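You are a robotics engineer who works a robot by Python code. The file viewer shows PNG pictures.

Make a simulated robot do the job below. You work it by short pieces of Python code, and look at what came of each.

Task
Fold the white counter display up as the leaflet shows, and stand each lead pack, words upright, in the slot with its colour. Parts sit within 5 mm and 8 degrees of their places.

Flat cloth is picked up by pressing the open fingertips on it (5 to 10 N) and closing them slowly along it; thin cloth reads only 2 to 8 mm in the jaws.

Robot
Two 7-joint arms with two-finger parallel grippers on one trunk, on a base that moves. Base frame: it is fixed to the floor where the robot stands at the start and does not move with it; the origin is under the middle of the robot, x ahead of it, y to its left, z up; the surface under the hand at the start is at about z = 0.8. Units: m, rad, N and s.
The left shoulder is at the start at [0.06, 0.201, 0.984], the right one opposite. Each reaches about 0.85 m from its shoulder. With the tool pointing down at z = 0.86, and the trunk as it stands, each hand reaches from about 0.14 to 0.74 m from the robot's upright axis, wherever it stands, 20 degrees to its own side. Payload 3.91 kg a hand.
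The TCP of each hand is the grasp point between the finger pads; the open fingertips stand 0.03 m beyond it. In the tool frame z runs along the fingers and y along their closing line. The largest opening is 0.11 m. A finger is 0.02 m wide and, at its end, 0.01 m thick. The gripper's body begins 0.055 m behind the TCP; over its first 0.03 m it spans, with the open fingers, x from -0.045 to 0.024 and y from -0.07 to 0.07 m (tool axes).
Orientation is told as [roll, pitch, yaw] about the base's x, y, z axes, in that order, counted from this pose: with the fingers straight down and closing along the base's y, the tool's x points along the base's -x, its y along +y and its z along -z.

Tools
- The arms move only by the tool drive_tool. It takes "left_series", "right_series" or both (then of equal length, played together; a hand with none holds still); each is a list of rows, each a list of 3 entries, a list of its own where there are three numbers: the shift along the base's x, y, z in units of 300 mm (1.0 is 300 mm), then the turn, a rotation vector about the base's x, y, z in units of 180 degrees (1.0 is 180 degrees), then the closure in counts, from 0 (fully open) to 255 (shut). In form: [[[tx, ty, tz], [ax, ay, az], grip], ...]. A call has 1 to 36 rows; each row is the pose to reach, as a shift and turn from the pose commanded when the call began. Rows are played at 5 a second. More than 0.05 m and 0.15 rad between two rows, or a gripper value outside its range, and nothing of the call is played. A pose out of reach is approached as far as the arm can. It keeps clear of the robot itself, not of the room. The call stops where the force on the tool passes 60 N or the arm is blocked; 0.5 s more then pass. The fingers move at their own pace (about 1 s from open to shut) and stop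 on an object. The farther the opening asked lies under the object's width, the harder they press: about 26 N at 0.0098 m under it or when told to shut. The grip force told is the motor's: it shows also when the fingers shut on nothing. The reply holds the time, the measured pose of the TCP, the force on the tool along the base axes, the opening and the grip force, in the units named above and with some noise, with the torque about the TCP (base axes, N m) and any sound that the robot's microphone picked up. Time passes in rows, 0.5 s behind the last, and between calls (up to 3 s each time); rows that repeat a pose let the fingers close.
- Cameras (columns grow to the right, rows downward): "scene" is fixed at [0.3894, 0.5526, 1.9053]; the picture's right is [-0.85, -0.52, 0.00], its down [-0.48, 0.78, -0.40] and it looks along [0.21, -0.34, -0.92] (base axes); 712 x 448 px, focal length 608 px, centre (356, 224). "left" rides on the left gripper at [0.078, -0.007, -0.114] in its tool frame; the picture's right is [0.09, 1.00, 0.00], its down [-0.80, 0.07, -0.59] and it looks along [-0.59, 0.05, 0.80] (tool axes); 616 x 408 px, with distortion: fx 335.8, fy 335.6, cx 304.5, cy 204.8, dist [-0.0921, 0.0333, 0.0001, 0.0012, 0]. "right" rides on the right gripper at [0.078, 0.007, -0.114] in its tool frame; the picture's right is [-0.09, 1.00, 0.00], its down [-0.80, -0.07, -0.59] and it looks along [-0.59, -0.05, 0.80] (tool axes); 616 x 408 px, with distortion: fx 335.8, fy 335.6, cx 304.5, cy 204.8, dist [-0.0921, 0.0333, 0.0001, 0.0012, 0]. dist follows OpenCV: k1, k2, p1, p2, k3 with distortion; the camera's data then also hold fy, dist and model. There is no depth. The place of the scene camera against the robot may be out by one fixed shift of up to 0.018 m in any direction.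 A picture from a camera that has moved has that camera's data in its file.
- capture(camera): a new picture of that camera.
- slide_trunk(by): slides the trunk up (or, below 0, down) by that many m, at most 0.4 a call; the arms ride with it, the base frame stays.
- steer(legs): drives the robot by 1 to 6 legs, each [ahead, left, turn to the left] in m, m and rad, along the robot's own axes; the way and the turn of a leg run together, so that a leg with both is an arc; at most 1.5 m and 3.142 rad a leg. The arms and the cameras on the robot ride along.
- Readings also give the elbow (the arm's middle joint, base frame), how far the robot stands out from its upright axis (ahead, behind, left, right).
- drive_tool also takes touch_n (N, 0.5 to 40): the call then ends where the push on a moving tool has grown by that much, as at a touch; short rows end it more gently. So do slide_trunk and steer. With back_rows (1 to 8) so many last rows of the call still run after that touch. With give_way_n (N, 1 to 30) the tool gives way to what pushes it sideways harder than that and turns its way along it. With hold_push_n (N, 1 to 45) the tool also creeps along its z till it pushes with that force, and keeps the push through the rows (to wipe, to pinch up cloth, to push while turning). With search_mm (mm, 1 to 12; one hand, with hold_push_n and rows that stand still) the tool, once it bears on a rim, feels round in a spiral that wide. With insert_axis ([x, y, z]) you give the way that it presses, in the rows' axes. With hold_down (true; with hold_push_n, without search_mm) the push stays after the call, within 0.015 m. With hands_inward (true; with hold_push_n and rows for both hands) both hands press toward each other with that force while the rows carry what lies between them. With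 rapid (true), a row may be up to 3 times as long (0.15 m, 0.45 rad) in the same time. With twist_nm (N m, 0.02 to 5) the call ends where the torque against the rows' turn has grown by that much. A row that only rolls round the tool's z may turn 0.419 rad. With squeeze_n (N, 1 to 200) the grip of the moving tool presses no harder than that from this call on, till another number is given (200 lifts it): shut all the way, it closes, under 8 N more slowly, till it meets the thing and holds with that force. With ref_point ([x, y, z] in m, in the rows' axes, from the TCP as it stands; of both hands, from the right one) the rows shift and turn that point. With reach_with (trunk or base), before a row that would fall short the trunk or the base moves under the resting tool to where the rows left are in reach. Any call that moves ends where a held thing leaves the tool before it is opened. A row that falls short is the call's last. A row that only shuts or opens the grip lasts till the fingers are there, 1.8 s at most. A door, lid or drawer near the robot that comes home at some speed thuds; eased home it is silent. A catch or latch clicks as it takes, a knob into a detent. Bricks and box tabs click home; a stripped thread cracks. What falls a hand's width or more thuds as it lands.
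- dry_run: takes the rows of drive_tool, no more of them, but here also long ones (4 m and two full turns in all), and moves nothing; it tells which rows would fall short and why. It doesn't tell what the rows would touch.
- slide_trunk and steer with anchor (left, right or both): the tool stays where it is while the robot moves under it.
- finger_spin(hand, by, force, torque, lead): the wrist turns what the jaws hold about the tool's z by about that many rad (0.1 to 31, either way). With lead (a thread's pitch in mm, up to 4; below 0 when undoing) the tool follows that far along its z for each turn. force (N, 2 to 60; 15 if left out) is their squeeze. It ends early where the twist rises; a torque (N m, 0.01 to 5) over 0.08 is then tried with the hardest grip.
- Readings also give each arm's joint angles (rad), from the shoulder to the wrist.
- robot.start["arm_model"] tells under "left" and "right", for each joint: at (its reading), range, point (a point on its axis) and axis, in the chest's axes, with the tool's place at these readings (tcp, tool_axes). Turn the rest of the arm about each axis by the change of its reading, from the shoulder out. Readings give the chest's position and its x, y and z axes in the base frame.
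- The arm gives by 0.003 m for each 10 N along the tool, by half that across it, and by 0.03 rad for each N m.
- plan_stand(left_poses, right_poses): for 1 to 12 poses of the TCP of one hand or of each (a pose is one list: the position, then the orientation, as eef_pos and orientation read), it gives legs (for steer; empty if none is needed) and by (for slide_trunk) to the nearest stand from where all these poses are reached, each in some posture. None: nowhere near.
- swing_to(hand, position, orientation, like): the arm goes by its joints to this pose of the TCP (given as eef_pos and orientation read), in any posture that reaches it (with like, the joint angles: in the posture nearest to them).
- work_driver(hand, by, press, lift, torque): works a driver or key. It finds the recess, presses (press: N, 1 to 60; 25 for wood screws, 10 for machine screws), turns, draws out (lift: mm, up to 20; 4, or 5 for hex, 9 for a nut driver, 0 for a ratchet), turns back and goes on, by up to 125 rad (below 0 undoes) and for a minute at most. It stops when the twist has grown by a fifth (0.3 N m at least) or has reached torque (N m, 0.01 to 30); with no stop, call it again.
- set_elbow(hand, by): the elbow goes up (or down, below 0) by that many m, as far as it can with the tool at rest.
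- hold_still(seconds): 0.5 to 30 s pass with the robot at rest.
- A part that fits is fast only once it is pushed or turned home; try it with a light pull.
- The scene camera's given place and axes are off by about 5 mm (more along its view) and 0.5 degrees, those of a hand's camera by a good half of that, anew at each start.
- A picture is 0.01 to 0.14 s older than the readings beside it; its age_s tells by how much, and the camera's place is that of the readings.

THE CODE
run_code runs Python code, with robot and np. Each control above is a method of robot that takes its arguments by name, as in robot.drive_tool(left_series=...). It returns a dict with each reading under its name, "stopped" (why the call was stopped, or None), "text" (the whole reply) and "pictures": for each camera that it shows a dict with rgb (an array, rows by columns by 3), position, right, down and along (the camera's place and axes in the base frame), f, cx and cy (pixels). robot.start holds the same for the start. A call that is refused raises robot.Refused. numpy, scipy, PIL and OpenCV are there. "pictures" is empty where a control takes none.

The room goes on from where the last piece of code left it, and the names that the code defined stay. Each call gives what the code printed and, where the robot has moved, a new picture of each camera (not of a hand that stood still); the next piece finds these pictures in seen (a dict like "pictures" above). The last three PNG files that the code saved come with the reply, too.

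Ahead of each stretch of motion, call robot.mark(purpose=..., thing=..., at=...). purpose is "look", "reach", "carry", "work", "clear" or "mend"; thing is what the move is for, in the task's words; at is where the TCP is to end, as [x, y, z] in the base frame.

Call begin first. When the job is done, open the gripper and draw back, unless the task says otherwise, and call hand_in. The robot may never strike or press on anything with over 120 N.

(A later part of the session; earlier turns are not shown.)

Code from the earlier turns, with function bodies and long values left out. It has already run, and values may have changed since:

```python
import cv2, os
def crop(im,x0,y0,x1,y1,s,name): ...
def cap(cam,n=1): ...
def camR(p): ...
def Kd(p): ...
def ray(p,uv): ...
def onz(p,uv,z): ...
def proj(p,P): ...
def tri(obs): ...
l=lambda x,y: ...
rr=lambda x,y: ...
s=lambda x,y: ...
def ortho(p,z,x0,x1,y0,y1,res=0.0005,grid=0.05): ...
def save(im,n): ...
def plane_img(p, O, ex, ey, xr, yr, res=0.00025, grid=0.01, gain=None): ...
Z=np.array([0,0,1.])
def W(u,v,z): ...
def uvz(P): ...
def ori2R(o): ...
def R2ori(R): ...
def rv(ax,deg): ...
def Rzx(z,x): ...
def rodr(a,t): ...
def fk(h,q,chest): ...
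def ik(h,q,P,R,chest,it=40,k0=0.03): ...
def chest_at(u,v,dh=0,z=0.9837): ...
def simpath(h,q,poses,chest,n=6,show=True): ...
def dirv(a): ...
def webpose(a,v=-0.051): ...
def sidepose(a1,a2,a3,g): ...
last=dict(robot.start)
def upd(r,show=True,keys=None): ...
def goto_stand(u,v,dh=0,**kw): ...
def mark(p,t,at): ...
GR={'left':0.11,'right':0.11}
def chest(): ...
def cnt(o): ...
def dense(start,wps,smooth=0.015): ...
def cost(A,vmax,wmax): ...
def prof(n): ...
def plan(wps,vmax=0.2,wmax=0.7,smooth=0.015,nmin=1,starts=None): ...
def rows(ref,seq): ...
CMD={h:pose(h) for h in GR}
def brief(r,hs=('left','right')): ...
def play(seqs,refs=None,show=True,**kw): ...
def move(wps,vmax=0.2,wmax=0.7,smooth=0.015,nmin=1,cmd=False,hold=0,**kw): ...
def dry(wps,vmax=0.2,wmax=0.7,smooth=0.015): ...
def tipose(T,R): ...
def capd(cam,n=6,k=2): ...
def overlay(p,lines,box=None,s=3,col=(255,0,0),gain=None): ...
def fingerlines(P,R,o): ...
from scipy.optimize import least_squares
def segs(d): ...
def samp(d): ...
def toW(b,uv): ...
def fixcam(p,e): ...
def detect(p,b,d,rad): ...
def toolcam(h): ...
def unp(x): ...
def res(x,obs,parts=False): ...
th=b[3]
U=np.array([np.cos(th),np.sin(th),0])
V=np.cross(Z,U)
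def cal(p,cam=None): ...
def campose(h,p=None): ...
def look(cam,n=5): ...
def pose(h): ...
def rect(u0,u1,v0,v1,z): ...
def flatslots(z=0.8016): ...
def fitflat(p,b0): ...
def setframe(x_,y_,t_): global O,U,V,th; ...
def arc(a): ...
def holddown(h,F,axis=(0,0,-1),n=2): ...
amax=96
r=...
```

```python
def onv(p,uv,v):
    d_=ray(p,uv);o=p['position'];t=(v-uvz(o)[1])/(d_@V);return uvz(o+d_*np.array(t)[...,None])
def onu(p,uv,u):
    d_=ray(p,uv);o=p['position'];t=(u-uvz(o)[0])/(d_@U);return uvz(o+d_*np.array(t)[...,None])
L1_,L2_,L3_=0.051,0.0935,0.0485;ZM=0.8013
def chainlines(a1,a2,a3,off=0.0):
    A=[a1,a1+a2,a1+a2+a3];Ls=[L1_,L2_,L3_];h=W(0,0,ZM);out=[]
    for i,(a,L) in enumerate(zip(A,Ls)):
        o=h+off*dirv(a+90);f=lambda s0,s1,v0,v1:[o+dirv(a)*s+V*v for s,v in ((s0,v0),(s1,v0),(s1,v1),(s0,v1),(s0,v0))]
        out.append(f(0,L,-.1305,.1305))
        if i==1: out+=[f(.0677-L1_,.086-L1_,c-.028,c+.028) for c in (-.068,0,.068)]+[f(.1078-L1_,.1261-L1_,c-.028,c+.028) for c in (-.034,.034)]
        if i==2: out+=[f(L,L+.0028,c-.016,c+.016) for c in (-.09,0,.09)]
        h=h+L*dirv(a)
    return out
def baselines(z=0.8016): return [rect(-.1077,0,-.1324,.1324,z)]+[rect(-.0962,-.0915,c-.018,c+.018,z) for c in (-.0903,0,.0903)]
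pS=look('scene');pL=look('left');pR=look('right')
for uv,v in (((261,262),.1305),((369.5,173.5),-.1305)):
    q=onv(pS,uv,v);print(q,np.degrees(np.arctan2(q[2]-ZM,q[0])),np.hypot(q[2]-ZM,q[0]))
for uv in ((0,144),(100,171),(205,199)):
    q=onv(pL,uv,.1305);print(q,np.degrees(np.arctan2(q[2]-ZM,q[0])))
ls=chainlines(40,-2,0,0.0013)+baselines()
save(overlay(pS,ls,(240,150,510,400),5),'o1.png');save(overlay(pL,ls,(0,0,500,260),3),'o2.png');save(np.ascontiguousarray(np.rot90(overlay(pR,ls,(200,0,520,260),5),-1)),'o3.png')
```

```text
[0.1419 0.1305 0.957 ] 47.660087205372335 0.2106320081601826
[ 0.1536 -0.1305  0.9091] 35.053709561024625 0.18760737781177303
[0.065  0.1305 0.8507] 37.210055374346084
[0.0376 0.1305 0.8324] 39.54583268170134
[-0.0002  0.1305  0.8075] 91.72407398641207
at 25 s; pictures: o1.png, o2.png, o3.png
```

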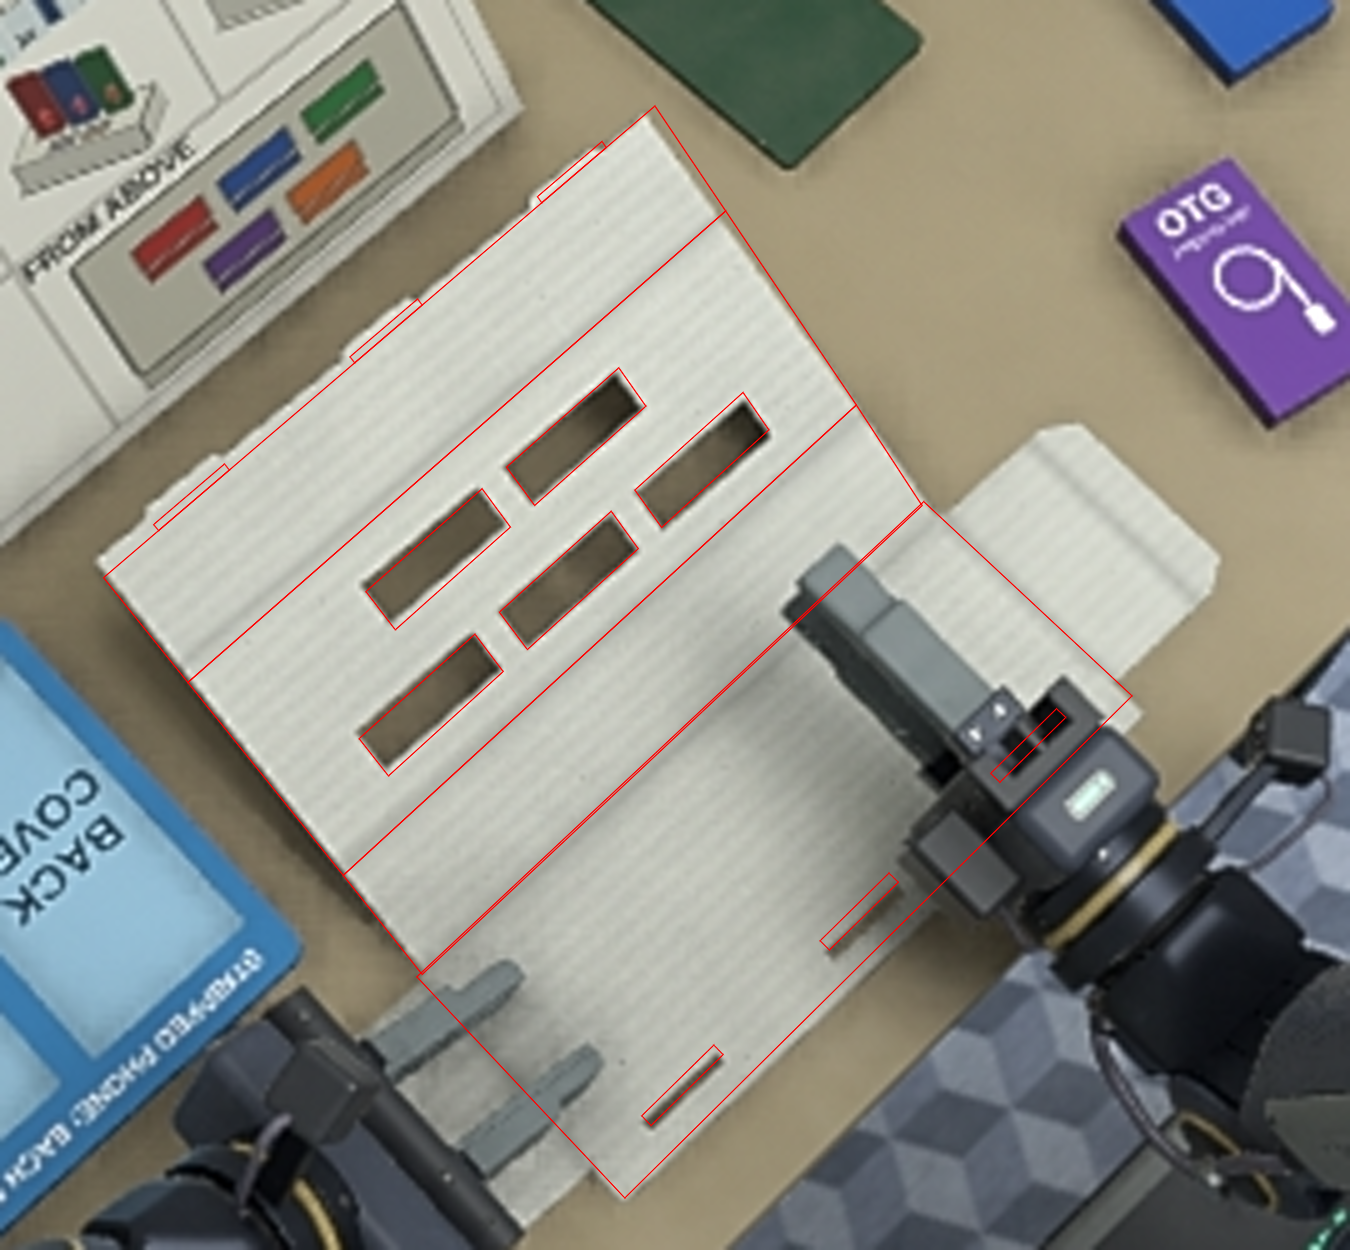

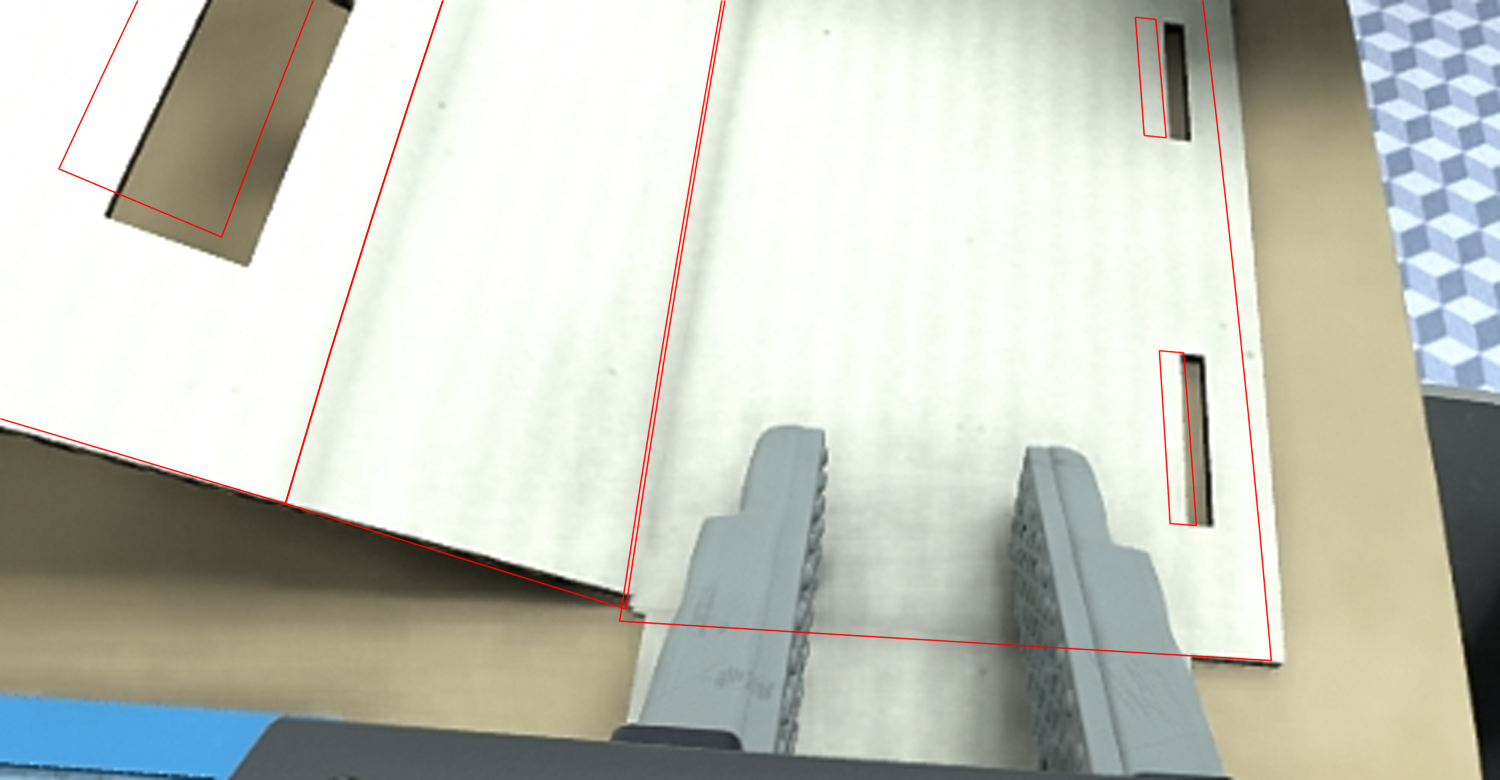

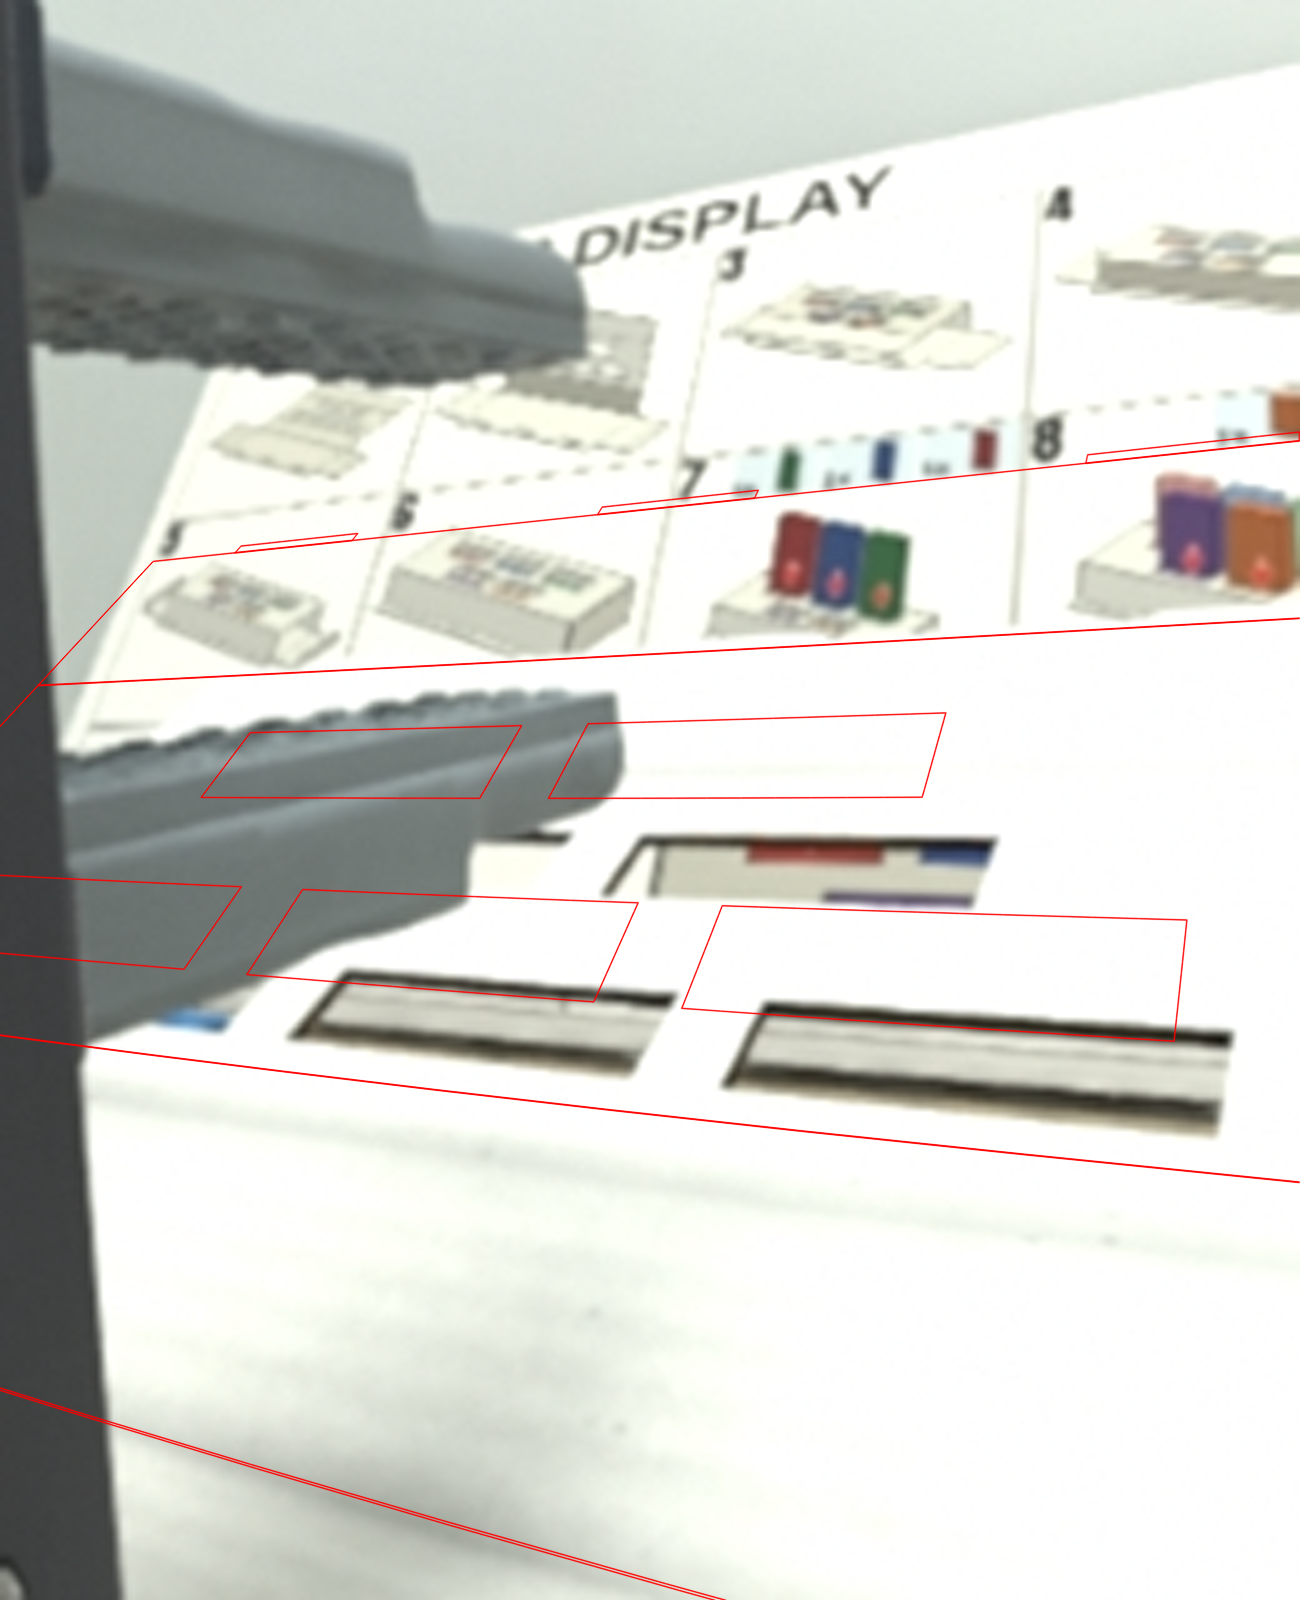

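```python
ZH=0.8022  # crease axes, on the inner face
def mpt(y,s,v,off=0):
    # s: distance along the flat sheet from the back crease; off: outward from the inner face
    du,dv,dt,a1,a2,a3=y[:6];uz=np.array([0,ZH]);d2=lambda a:np.array([np.cos(np.radians(a)),np.sin(np.radians(a))])
    if s<=0: uz=uz+[s,-off]
    elif s<=L1_: uz=uz+s*d2(a1)+off*d2(a1-90)
    elif s<=L1_+L2_: uz=uz+L1_*d2(a1)+(s-L1_)*d2(a1+a2)+off*d2(a1+a2-90)
    else: uz=uz+L1_*d2(a1)+L2_*d2(a1+a2)+(s-L1_-L2_)*d2(a1+a2+a3)+off*d2(a1+a2+a3-90)
    c,sn=d2(dt);return W(du+c*uz[0]-sn*v,dv+sn*uz[0]+c*v,uz[1])
def fitpts(groups,y0,sig,fn=None):
    fn=fn or mpt;y0=np.array(y0,float);n=len(y0)
    def f(z,pr=False):
        r=[(z[:n]-y0)/sig]
        for i,(p,org,s,pts) in enumerate(groups):
            e=z[n+6*i:n+6*i+6];q=fixcam(p,e);r.append(e/([.0007]*3+[.0015]*3 if p['cam']!='scene' else [.0005]*3+[.0003]*3))
            a=(proj(q,[fn(z,*t[2:]) for t in pts])-(np.array([t[:2] for t in pts])/s+org));r.append(a.ravel()/(0.8 if p['cam']!='scene' else .4))
            if pr: print(p['cam'],np.round(a,1).tolist())
        return np.concatenate(r)
    z=least_squares(f,np.r_[y0,np.zeros(6*len(groups))],x_scale=np.r_[sig,np.full(6*len(groups),1e-3)]).x;f(z,True);return z[:n]
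y=fitpts([(pS,(240,150),5,[(96,560,.1929,.1305),(645,116,.1929,-.1305),(625,1198,-.1077,.1324),(1142,714,-.1077,-.1324),(361,735,.086,.096),(388,766,.0677,.096),(769,432,.0677,-.096),(364,585,.1261,.062),(642,405,.1078,-.062)]),
(pL,(0,0),3,[(104,216,.086,.096),(248,267,.0677,.096),(355,3,.0677,.040),(1283,662,-.1077,.1324),(645,616,-.0015,.1324)]),
(pR,(200,0),5,[(a,1300-b_,s,v) for b_,a,s,v in [(1233,1032,.086,-.096),(1218,1138,.0677,-.096),(762,1003,.086,-.04),(722,1086,.0677,-.04),(290,1038,.0677,.028),(345,970,.086,.028),(998,838,.1261,-.062),(641,836,.1261,-.006)]])],[0,0,0,35,0,-2],[.01,.01,3,20,10,2])
print(y)
```

```text
scene [[-0.1, 0.0], [-0.4, -0.5], [0.3, 1.0], [0.8, -0.5], [-0.8, -1.1], [-0.1, 0.5], [0.7, 0.4], [-0.6, -0.5], [0.4, 0.4]]
left [[-0.7, 0.5], [-0.5, 0.1], [-0.7, -0.2], [0.3, 0.8], [1.2, -1.5]]
right [[-0.4, -0.4], [0.1, 0.1], [-0.7, -0.7], [0.7, 0.6], [0.7, 1.4], [-0.3, -0.0], [-0.1, -0.4], [-0.4, -0.1]]
[-0.0048 -0.0021 -1.3237 30.3306 -1.5577 -1.2949]
at 25 s; pictures: none, as the robot has not moved
```

```python
n_=W(y[0],y[1],0);setframe(n_[0],n_[1],th+np.radians(y[2]))
import itertools
def boxp(x,y,z): return np.array(list(itertools.product(x,y,z)),float)
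def handpts(h,P,R,o=0.0):
    sg=1 if h=='right' else -1
    parts={'fing':np.vstack([boxp((-.01,.01),(-o/2-.01,o/2+.01),(.03,)),boxp((-.011,.011),(-o/2-.016,o/2+.016),(.005,-.055))]),
    'body':boxp((-.024,.024),(-.058,.058),(-.055,-.11)),'bump':boxp((-.046,),(-.03,.03),(-.07,-.115)),
    'cam':boxp((.06,.103),(sg*.007-.018,sg*.007+.018),(-.10,-.15))}
    return {k:P+v@R.T for k,v in parts.items()}
def clear(h,P,R,o=0):
    d={k:int(round((v[:,2].min()-.8)*1000)) for k,v in handpts(h,P,R,o).items()};d['wrist']=int(round(((P-R[:,2]*.205)[2]-.85)*1000));return d
GAM=13;SG=0.021;INS=0.028
def side(a1,a2,a3,g=GAM,nin=0.0,vout=0.0):
    yy=[0,0,0,a1,a2,a3];ps=a1+a2+a3;s_=dirv(ps)
    C=mpt(yy,L1_+L2_+SG,-.1305,0.0014-nin)
    zt=V*np.cos(np.radians(g))+s_*np.sin(np.radians(g))
    return C+zt*(INS-0.03-vout),Rzx(zt,-s_)
foldpath=[(70,3,3),(95,10,0),(92,45,5),(90,72,12),(90,72,60),(90,74,106),(90,85,95),(90,90,90)]
pre=side(30.3,-1.5,-1.3,nin=0.03,vout=0.045);ent=side(30.3,-1.5,-1.3,nin=0.03)
print('ent',clear('right',*ent,0.08))
for c in foldpath: print(c,clear('right',*side(*c)))
q0=np.array(last['right_joint angles'])
q1,ep,er,ps=ik('right',[0.5,1.1,0.7,1.3,-2.5,-1.1,2.1],*pre,chest(),it=60);print(q1,ep,er)
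q=simpath('right',q1,[('ent',*ent)]+[(c,*side(*c)) for c in foldpath],chest())
for t in np.linspace(0,1,11):
    P,R,_,ps=fk('right',q0+(q1-q0)*t,chest());print(round(t,1),np.round(uvz(P+R[:,2]*.03),3),np.round([R[:,2]@U,R[:,2]@V,R[2,2]],2),np.round([R[:,0]@U,R[:,0]@V,R[2,0]],2),clear('right',P,R),np.round(uvz(ps[5]),2))
```

```text
ent {'fing': 47, 'body': 34, 'bump': 90, 'cam': 36, 'wrist': 37}
(70, 3, 3) {'fing': 133, 'body': 98, 'bump': 170, 'cam': 26, 'wrist': 64}
(95, 10, 0) {'fing': 137, 'body': 102, 'bump': 174, 'cam': 28, 'wrist': 69}
(92, 45, 5) {'fing': 104, 'body': 55, 'bump': 119, 'cam': 28, 'wrist': 52}
(90, 72, 12) {'fing': 67, 'body': 23, 'bump': 58, 'cam': 47, 'wrist': 31}
(90, 72, 60) {'fing': 50, 'body': 19, 'bump': 28, 'cam': 105, 'wrist': 50}
(90, 74, 106) {'fing': 42, 'body': 47, 'bump': 29, 'cam': 139, 'wrist': 55}
(90, 85, 95) {'fing': 24, 'body': 30, 'bump': 12, 'cam': 122, 'wrist': 37}
(90, 90, 90) {'fing': 16, 'body': 22, 'bump': 4, 'cam': 114, 'wrist': 29}
[ 0.5613  1.1395  0.5737  1.4012 -2.1639 -1.067   1.8696] 8.591068053145653e-16 5.039499295140771e-15
ent [ 0.4   1.13  0.44  1.39 -1.99 -1.07  1.8 ] err 0.000 elb [-0.12 -0.46  1.08] wr [ 0.09 -0.33  0.89]
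(70, 3, 3) [ 0.48  1.    0.52  1.63 -2.   -1.18  0.91] err 0.000 elb [-0.15 -0.49  1.11] wr [ 0.04 -0.33  0.91]
(95, 10, 0) [ 0.54  0.91  0.54  1.87 -2.05 -1.2   0.31] err 0.000 elb [-0.17 -0.5   1.13] wr [-0.02 -0.33  0.92]
(92, 45, 5) [ 0.56  0.91  0.5   1.96 -2.19 -1.19 -0.37] err 0.000 elb [-0.17 -0.51  1.13] wr [-0.05 -0.33  0.9 ]
(90, 72, 12) [ 0.52  0.94  0.4   1.99 -2.27 -1.13 -0.98] err 0.000 elb [-0.16 -0.5   1.13] wr [-0.06 -0.33  0.88]
(90, 72, 60) [ 0.49  0.87  0.39  2.04 -2.27 -0.97 -1.78] err 0.000 elb [-0.17 -0.49  1.15] wr [-0.07 -0.33  0.9 ]
(90, 74, 106) [ 0.64  0.89  0.55  2.11 -2.22 -0.71 -2.64] err 0.000 elb [-0.19 -0.52  1.13] wr [-0.09 -0.33  0.9 ]
(90, 85, 95) [ 0.7   0.97  0.6   2.11 -2.3  -0.65 -2.63] err 0.000 elb [-0.19 -0.54  1.1 ] wr [-0.09 -0.33  0.89]
(90, 90, 90) [ 0.73  1.01  0.62  2.1  -2.35 -0.62 -2.61] err 0.000 elb [-0.19 -0.54  1.09] wr [-0.09 -0.33  0.88]
0.0 [-0.005 -0.05   0.899] [0.99 0.02 0.11] [ 0.02 -1.   -0.  ] {'fing': 74, 'body': 26, 'bump': 53, 'cam': 55, 'wrist': 24} [-0.24 -0.05  0.87]
0.1 [ 0.017 -0.066  0.812] [ 0.97 -0.07 -0.23] [-0.1  -0.99 -0.13] {'fing': 1, 'body': -28, 'bump': 12, 'cam': 4, 'wrist': 17} [-0.21 -0.05  0.87]
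0.2 [ 0.018 -0.07   0.736] [ 0.84 -0.08 -0.54] [-0.25 -0.94 -0.25] {'fing': -74, 'body': -71, 'bump': -23, 'cam': -40, 'wrist': 12} [-0.18 -0.05  0.86]
0.3 [ 0.008 -0.058  0.682] [ 0.65 -0.   -0.76] [-0.41 -0.84 -0.35] {'fing': -127, 'body': -94, 'bump': -43, 'cam': -69, 'wrist': 10} [-0.14 -0.06  0.86]
0.4 [-0.    -0.035  0.654] [ 0.45  0.15 -0.88] [-0.56 -0.72 -0.41] {'fing': -153, 'body': -95, 'bump': -46, 'cam': -80, 'wrist': 11} [-0.11 -0.07  0.86]
0.5 [ 0.001 -0.009  0.653] [ 0.28  0.36 -0.89] [-0.7  -0.56 -0.45] {'fing': -152, 'body': -87, 'bump': -40, 'cam': -78, 'wrist': 13} [-0.07 -0.09  0.86]
0.6 [0.017 0.009 0.678] [ 0.18  0.58 -0.8 ] [-0.8  -0.39 -0.46] {'fing': -130, 'body': -88, 'bump': -33, 'cam': -70, 'wrist': 16} [-0.02 -0.13  0.87]
0.7 [0.045 0.009 0.723] [ 0.13  0.77 -0.62] [-0.86 -0.22 -0.45] {'fing': -88, 'body': -72, 'bump': -13, 'cam': -50, 'wrist': 19} [ 0.01 -0.17  0.87]
0.8 [ 0.079 -0.016  0.781] [ 0.14  0.91 -0.39] [-0.89 -0.05 -0.44] {'fing': -32, 'body': -43, 'bump': 16, 'cam': -23, 'wrist': 23} [ 0.05 -0.23  0.87]
0.9 [ 0.11  -0.069  0.844] [ 0.17  0.97 -0.14] [-0.89  0.1  -0.44] {'fing': 29, 'body': -6, 'bump': 52, 'cam': 7, 'wrist': 27} [ 0.07 -0.3   0.88]
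1.0 [ 0.128 -0.147  0.906] [0.2  0.97 0.1 ] [-0.86  0.22 -0.45] {'fing': 78, 'body': 29, 'bump': 85, 'cam': 31, 'wrist': 32} [ 0.08 -0.38  0.88]
at 25 s; pictures: none, as the robot has not moved
```

```python
GAM=16;SG=0.020;INS=0.026
def side(a1,a2,a3,g=None,nin=0.0,vout=0.0):
    g=GAM if g is None else g
    yy=[0,0,0,a1,a2,a3];ps=a1+a2+a3;s_=dirv(ps)
    C=mpt(yy,L1_+L2_+SG,-.1305,0.0014-nin)
    zt=V*np.cos(np.radians(g))+s_*np.sin(np.radians(g))
    return C+zt*(INS-0.03-vout),Rzx(zt,-s_)
pre=side(30.3,-1.5,-1.3,nin=0.03,vout=0.045);ent=side(30.3,-1.5,-1.3,nin=0.03)
q1,ep,er,ps=ik('right',q1,*pre,chest(),it=60)
ts=np.linspace(0,1,21)
def qpath(c): return np.array([q0+(q1-q0)*t+4*t*(1-t)*np.r_[c[:4],0,0,0]+4*t*(1-t)*(2*t-1)*np.r_[c[4:],0,0,0] for t in ts])
def cst(c):
    Q=qpath(c);r=[];Ps=[]
    for t,q in zip(ts,Q):
        P,R,_,ps=fk('right',q,chest());Ps.append(P)
        pts=uvz(np.vstack(list(handpts('right',P,R,0.06).values())))
        r.append(30*max(0,0.83+0.07*np.sin(np.pi*t)-pts[:,2].min()))
        # sheet
        dn=(pts[:,2]-0.802)*np.cos(.52)-pts[:,0]*np.sin(.52);dv=-0.131-pts[:,1]
        r.append(30*max(0,0.03-np.maximum(dn,dv).min()) if t<0.97 else 0)
    return np.r_[r,5*np.diff(Ps,axis=0).ravel(),0.3*c]
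c=least_squares(cst,np.r_[0.2,-0.4,0,0,0,0,0,0]).x;print(c)
Q=qpath(c);way=[]
dP=pose('right')[0]-fk('right',q0,chest())[0]
for t,q in zip(ts,Q):
    P,R,_,ps=fk('right',q,chest());way.append((P+dP*(1-t),R,0.029+0.051*t))
    print(round(t,2),np.round(q,2),np.round(uvz(P+R[:,2]*.03),3),clear('right',P,R),np.round(uvz(ps[3]),2))
def dryrows(h,seq,ref=None): r=robot.dry_run(**{h+'_series':rows(ref or pose(h),seq)});print(len(seq),r['text']);return r
r=dryrows('right',way[1:]+[(*ent,0.08)]+[(*side(*c_),0.0) for c_ in foldpath])
print(clear('right',*ent,0.08),[clear('right',*side(*c_)) for c_ in foldpath])
```

```text
[ 0.1133 -0.6895  0.063   0.1987  0.2831  0.0445  0.0208 -0.0012]
0.0 [-1.24  1.28 -0.35  2.13 -2.1   1.49  1.6 ] [-0.005 -0.05   0.899] {'fing': 74, 'body': 26, 'bump': 53, 'cam': 55, 'wrist': 24} [-0.3  -0.05  1.18]
0.05 [-1.18  1.13 -0.3   2.13 -2.09  1.36  1.6 ] [ 0.006 -0.055  0.903] {'fing': 86, 'body': 45, 'bump': 84, 'cam': 66, 'wrist': 61} [-0.28 -0.09  1.22]
0.1 [-1.1   1.   -0.25  2.13 -2.09  1.24  1.61] [ 0.016 -0.06   0.906] {'fing': 91, 'body': 58, 'bump': 108, 'cam': 73, 'wrist': 95} [-0.27 -0.13  1.24]
0.15 [-1.02  0.89 -0.2   2.13 -2.09  1.11  1.62] [ 0.025 -0.066  0.907] {'fing': 94, 'body': 72, 'bump': 130, 'cam': 80, 'wrist': 126} [-0.26 -0.17  1.26]
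0.2 [-0.92  0.79 -0.15  2.12 -2.08  0.98  1.63] [ 0.033 -0.072  0.909] {'fing': 96, 'body': 86, 'bump': 150, 'cam': 88, 'wrist': 152} [-0.26 -0.21  1.27]
0.25 [-0.82  0.7  -0.1   2.11 -2.08  0.85  1.64] [ 0.042 -0.078  0.911] {'fing': 99, 'body': 100, 'bump': 167, 'cam': 95, 'wrist': 174} [-0.25 -0.24  1.28]
0.3 [-0.71  0.64 -0.05  2.09 -2.07  0.72  1.65] [ 0.051 -0.085  0.914] {'fing': 102, 'body': 114, 'bump': 183, 'cam': 103, 'wrist': 191} [-0.25 -0.27  1.28]
0.35 [-0.59  0.58 -0.    2.07 -2.07  0.59  1.66] [ 0.061 -0.094  0.916] {'fing': 105, 'body': 127, 'bump': 196, 'cam': 110, 'wrist': 205} [-0.25 -0.3   1.29]
0.4 [-0.48  0.54  0.05  2.05 -2.07  0.46  1.66] [ 0.07  -0.102  0.918] {'fing': 108, 'body': 138, 'bump': 206, 'cam': 116, 'wrist': 214} [-0.25 -0.33  1.28]
0.45 [-0.36  0.52  0.09  2.02 -2.06  0.33  1.67] [ 0.079 -0.112  0.919] {'fing': 110, 'body': 147, 'bump': 213, 'cam': 121, 'wrist': 220} [-0.24 -0.35  1.28]
0.5 [-0.24  0.51  0.14  1.99 -2.06  0.2   1.68] [ 0.088 -0.121  0.919] {'fing': 111, 'body': 155, 'bump': 218, 'cam': 124, 'wrist': 221} [-0.24 -0.37  1.28]
0.55 [-0.12  0.51  0.18  1.95 -2.06  0.07  1.69] [ 0.096 -0.13   0.918] {'fing': 109, 'body': 148, 'bump': 214, 'cam': 122, 'wrist': 219} [-0.24 -0.39  1.27]
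0.6 [-0.01  0.52  0.22  1.91 -2.05 -0.06  1.7 ] [ 0.103 -0.138  0.916] {'fing': 106, 'body': 138, 'bump': 206, 'cam': 118, 'wrist': 213} [-0.23 -0.4   1.26]
0.65 [ 0.09  0.55  0.26  1.87 -2.05 -0.19  1.71] [ 0.11  -0.145  0.914] {'fing': 103, 'body': 127, 'bump': 197, 'cam': 112, 'wrist': 203} [-0.22 -0.42  1.25]
0.7 [ 0.19  0.6   0.3   1.82 -2.05 -0.31  1.72] [ 0.116 -0.151  0.912] {'fing': 100, 'body': 115, 'bump': 185, 'cam': 105, 'wrist': 190} [-0.21 -0.43  1.24]
0.75 [ 0.28  0.65  0.34  1.77 -2.04 -0.44  1.72] [ 0.121 -0.155  0.91 ] {'fing': 97, 'body': 102, 'bump': 172, 'cam': 96, 'wrist': 172} [-0.2  -0.45  1.22]
0.8 [ 0.36  0.72  0.37  1.71 -2.04 -0.57  1.73] [ 0.125 -0.158  0.909] {'fing': 96, 'body': 88, 'bump': 157, 'cam': 87, 'wrist': 151} [-0.19 -0.46  1.2 ]
0.85 [ 0.43  0.8   0.41  1.66 -2.03 -0.7   1.74] [ 0.128 -0.159  0.908] {'fing': 94, 'body': 74, 'bump': 141, 'cam': 75, 'wrist': 125} [-0.18 -0.48  1.17]
0.9 [ 0.48  0.89  0.44  1.59 -2.03 -0.83  1.75] [ 0.129 -0.159  0.908] {'fing': 92, 'body': 60, 'bump': 124, 'cam': 63, 'wrist': 95} [-0.17 -0.49  1.14]
0.95 [ 0.51  0.99  0.47  1.52 -2.03 -0.96  1.76] [ 0.129 -0.155  0.907] {'fing': 88, 'body': 47, 'bump': 106, 'cam': 49, 'wrist': 62} [-0.15 -0.5   1.11]
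1.0 [ 0.53  1.11  0.49  1.45 -2.02 -1.09  1.77] [ 0.126 -0.149  0.905] {'fing': 75, 'body': 25, 'bump': 81, 'cam': 27, 'wrist': 25} [-0.14 -0.5   1.07]
29 every row is in reach
{'fing': 46, 'body': 31, 'bump': 86, 'cam': 33, 'wrist': 31} [{'fing': 129, 'body': 92, 'bump': 162, 'cam': 19, 'wrist': 53}, {'fing': 133, 'body': 95, 'bump': 166, 'cam': 20, 'wrist': 57}, {'fing': 101, 'body': 51, 'bump': 114, 'cam': 24, 'wrist': 45}, {'fing': 67, 'body': 22, 'bump': 57, 'cam': 46, 'wrist': 30}, {'fing': 51, 'body': 22, 'bump': 32, 'cam': 109, 'wrist': 58}, {'fing': 42, 'body': 52, 'bump': 35, 'cam': 145, 'wrist': 67}, {'fing': 25, 'body': 35, 'bump': 18, 'cam': 128, 'wrist': 49}, {'fing': 16, 'body': 26, 'bump': 9, 'cam': 120, 'wrist': 41}]
at 25 s; pictures: scene
```

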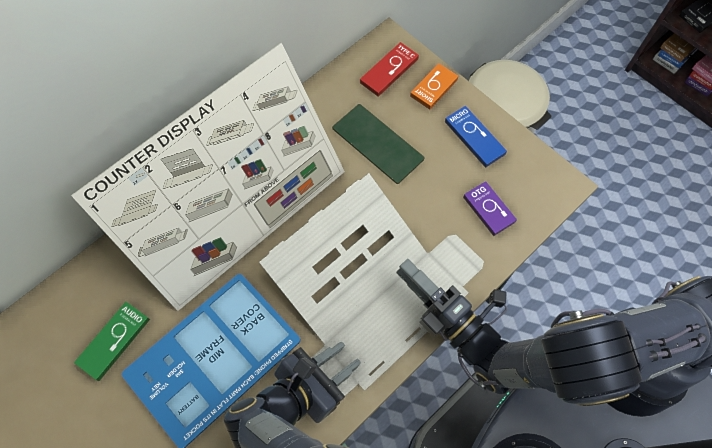

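```python
mark('reach','white counter display',ent[0])
way2=[(P+Z*0.015*np.sin(np.pi*t),R,g) for (P,R,g),t in zip(way,ts)]
r=move({'right':way2[1:]},vmax=0.15,wmax=0.6,smooth=0.004,squeeze_n=200);brief(r,['left'])
print(last['right_elbow'],uvz(last['right_elbow']))
ls=[[mpt([0,0,0,30.3,-1.5,-1.3],s_,v_) for s_,v_ in ((0,-.1305),(L1_,-.1305),(L1_+L2_,-.1305),(.1929,-.1305),(.1929,.1305))],[mpt([0,0,0,30.3,-1.5,-1.3],L1_+L2_,v_) for v_ in (-.1305,.1305)]]
save(overlay(look('right'),ls,s=2.5),'o1.png')
```

```text
right uvz [ 119.2 -179.5  900.6] F(uvz) [ 0.3 -0.2 -1.2] T [-0.02  0.03 -0.01] open 0.0796 gf 0.0 q [ 0.45  1.07  0.36  1.46 -1.91 -1.16  1.72]
   ['time_s: 31.4', "right joints allow a turn about the tool's z of: [1.222, -5.236]"] | stopped: None
   err right [ 0.7 -1.9 -0.7] [-0.   0.2 -0.2] rows 28
left uvz [-44.6 135.3 826.9] F(uvz) [-0.5 -0.2 19.4] T [-0.39  0.05  0.01] open 0.0304 gf 0.1 q [ 0.4   0.67 -0.18  1.77  0.71  1.2   0.58]
   ['time_s: 31.4', "right joints allow a turn about the tool's z of: [1.222, -5.236]"] | stopped: None
[0.2681, -0.1715, 1.0939] [-0.1307 -0.4802  1.0939]
at 31 s; pictures: scene, right, o1.png
```

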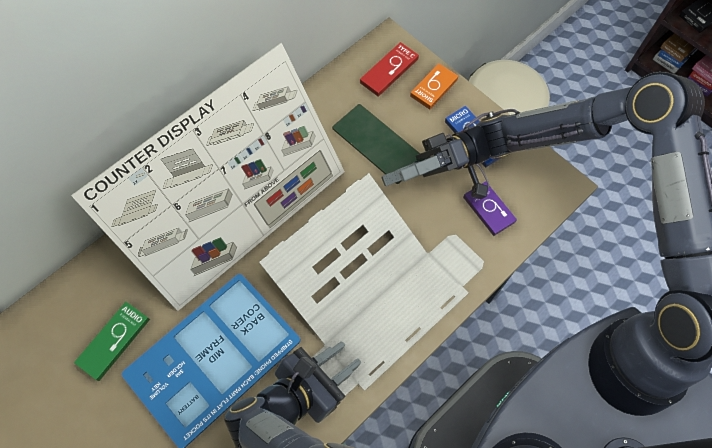

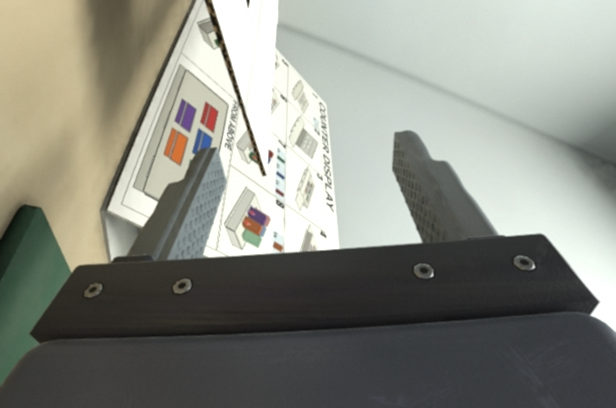

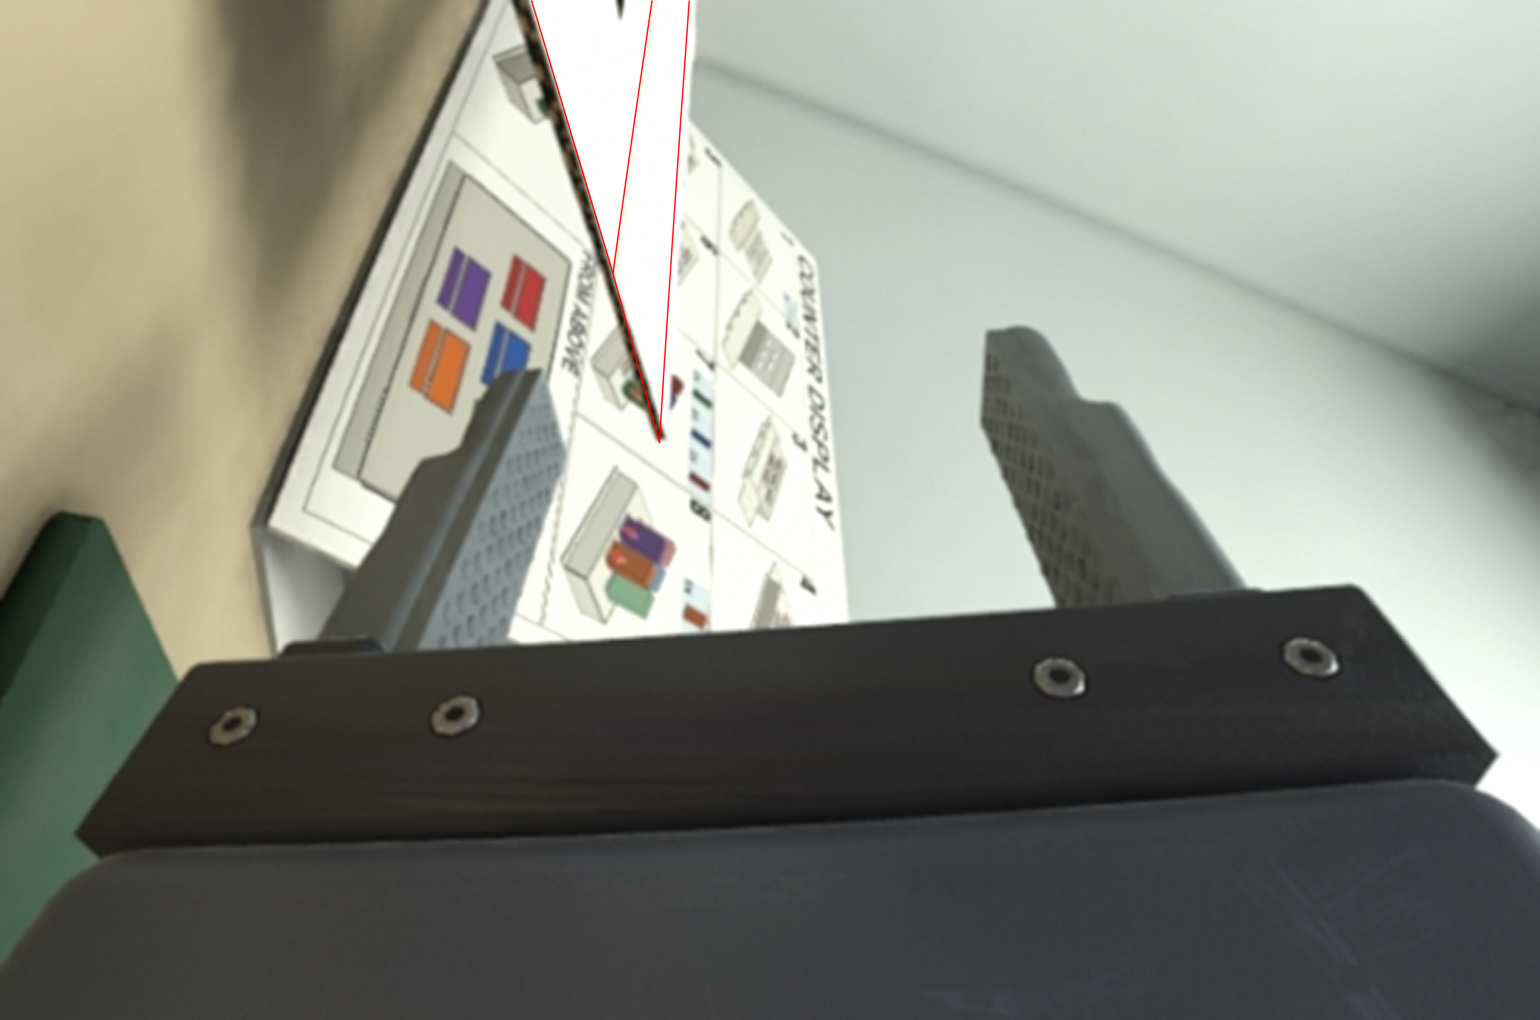

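```python
wp=[(*ent,0.08),(*side(36,0,0,nin=0.025),0.06),(*side(47,2,0,nin=0.014),0.03),(*side(62,4,0,nin=0.005),0.013)]
print([clear('right',*w) for w in wp])
mark('work','white counter display',side(90,90,90)[0])
r=move({'right':wp},vmax=0.08,wmax=0.35,smooth=0.006)
pS=look('scene');pL=look('left');pR=look('right')
def wire(y,off=0):
    f=lambda s0,s1,v0,v1:[mpt(y,s,v,off if s>0 else 0) for s,v in ((s0,v0),(s1,v0),(s1,v1),(s0,v1),(s0,v0))];e=1e-6
    return [f(-.1077,0,-.1324,.1324),f(e,L1_,-.1305,.1305),f(L1_+e,L1_+L2_,-.1305,.1305),f(L1_+L2_+e,.1929,-.1305,.1305)]+[f(.0677,.086,c-.028,c+.028) for c in (-.068,0,.068)]+[f(.1078,.1261,c-.028,c+.028) for c in (-.034,.034)]+[f(.1929,.1957,c-.016,c+.016) for c in (-.09,0,.09)]+[f(-.0962,-.0915,c-.018,c+.018) for c in (-.09,0,.09)]
ls=wire([0,0,0,62,4,0])
save(overlay(pS,ls,(240,150,510,400),4),'o1.png');save(np.vstack([overlay(pL,ls,(0,0,616,260),2.5),overlay(pR,ls,(0,0,616,270),2.5)]),'o2.png')
```

```text
[{'fing': 46, 'body': 31, 'bump': 86, 'cam': 33, 'wrist': 31}, {'fing': 65, 'body': 39, 'bump': 100, 'cam': 26, 'wrist': 34}, {'fing': 93, 'body': 54, 'bump': 122, 'cam': 19, 'wrist': 40}, {'fing': 119, 'body': 79, 'bump': 151, 'cam': 19, 'wrist': 50}]
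right uvz [  66.4 -132.6  950.7] F(uvz) [ 0.4 -0.8 -0.5] T [-0.01 -0.01 -0.01] open 0.0143 gf 0.3 q [ 0.47  1.04  0.5   1.61 -1.93 -1.18  1.02]
   ['time_s: 34.9', "right joints allow a turn about the tool's z of: [1.92, -4.538]"] | stopped: None
   err right [ 0.   1.7 -0.7] [ 0.2  0.1 -0. ] rows 15
at 35 s; pictures: scene, right, o1.png, o2.png
```

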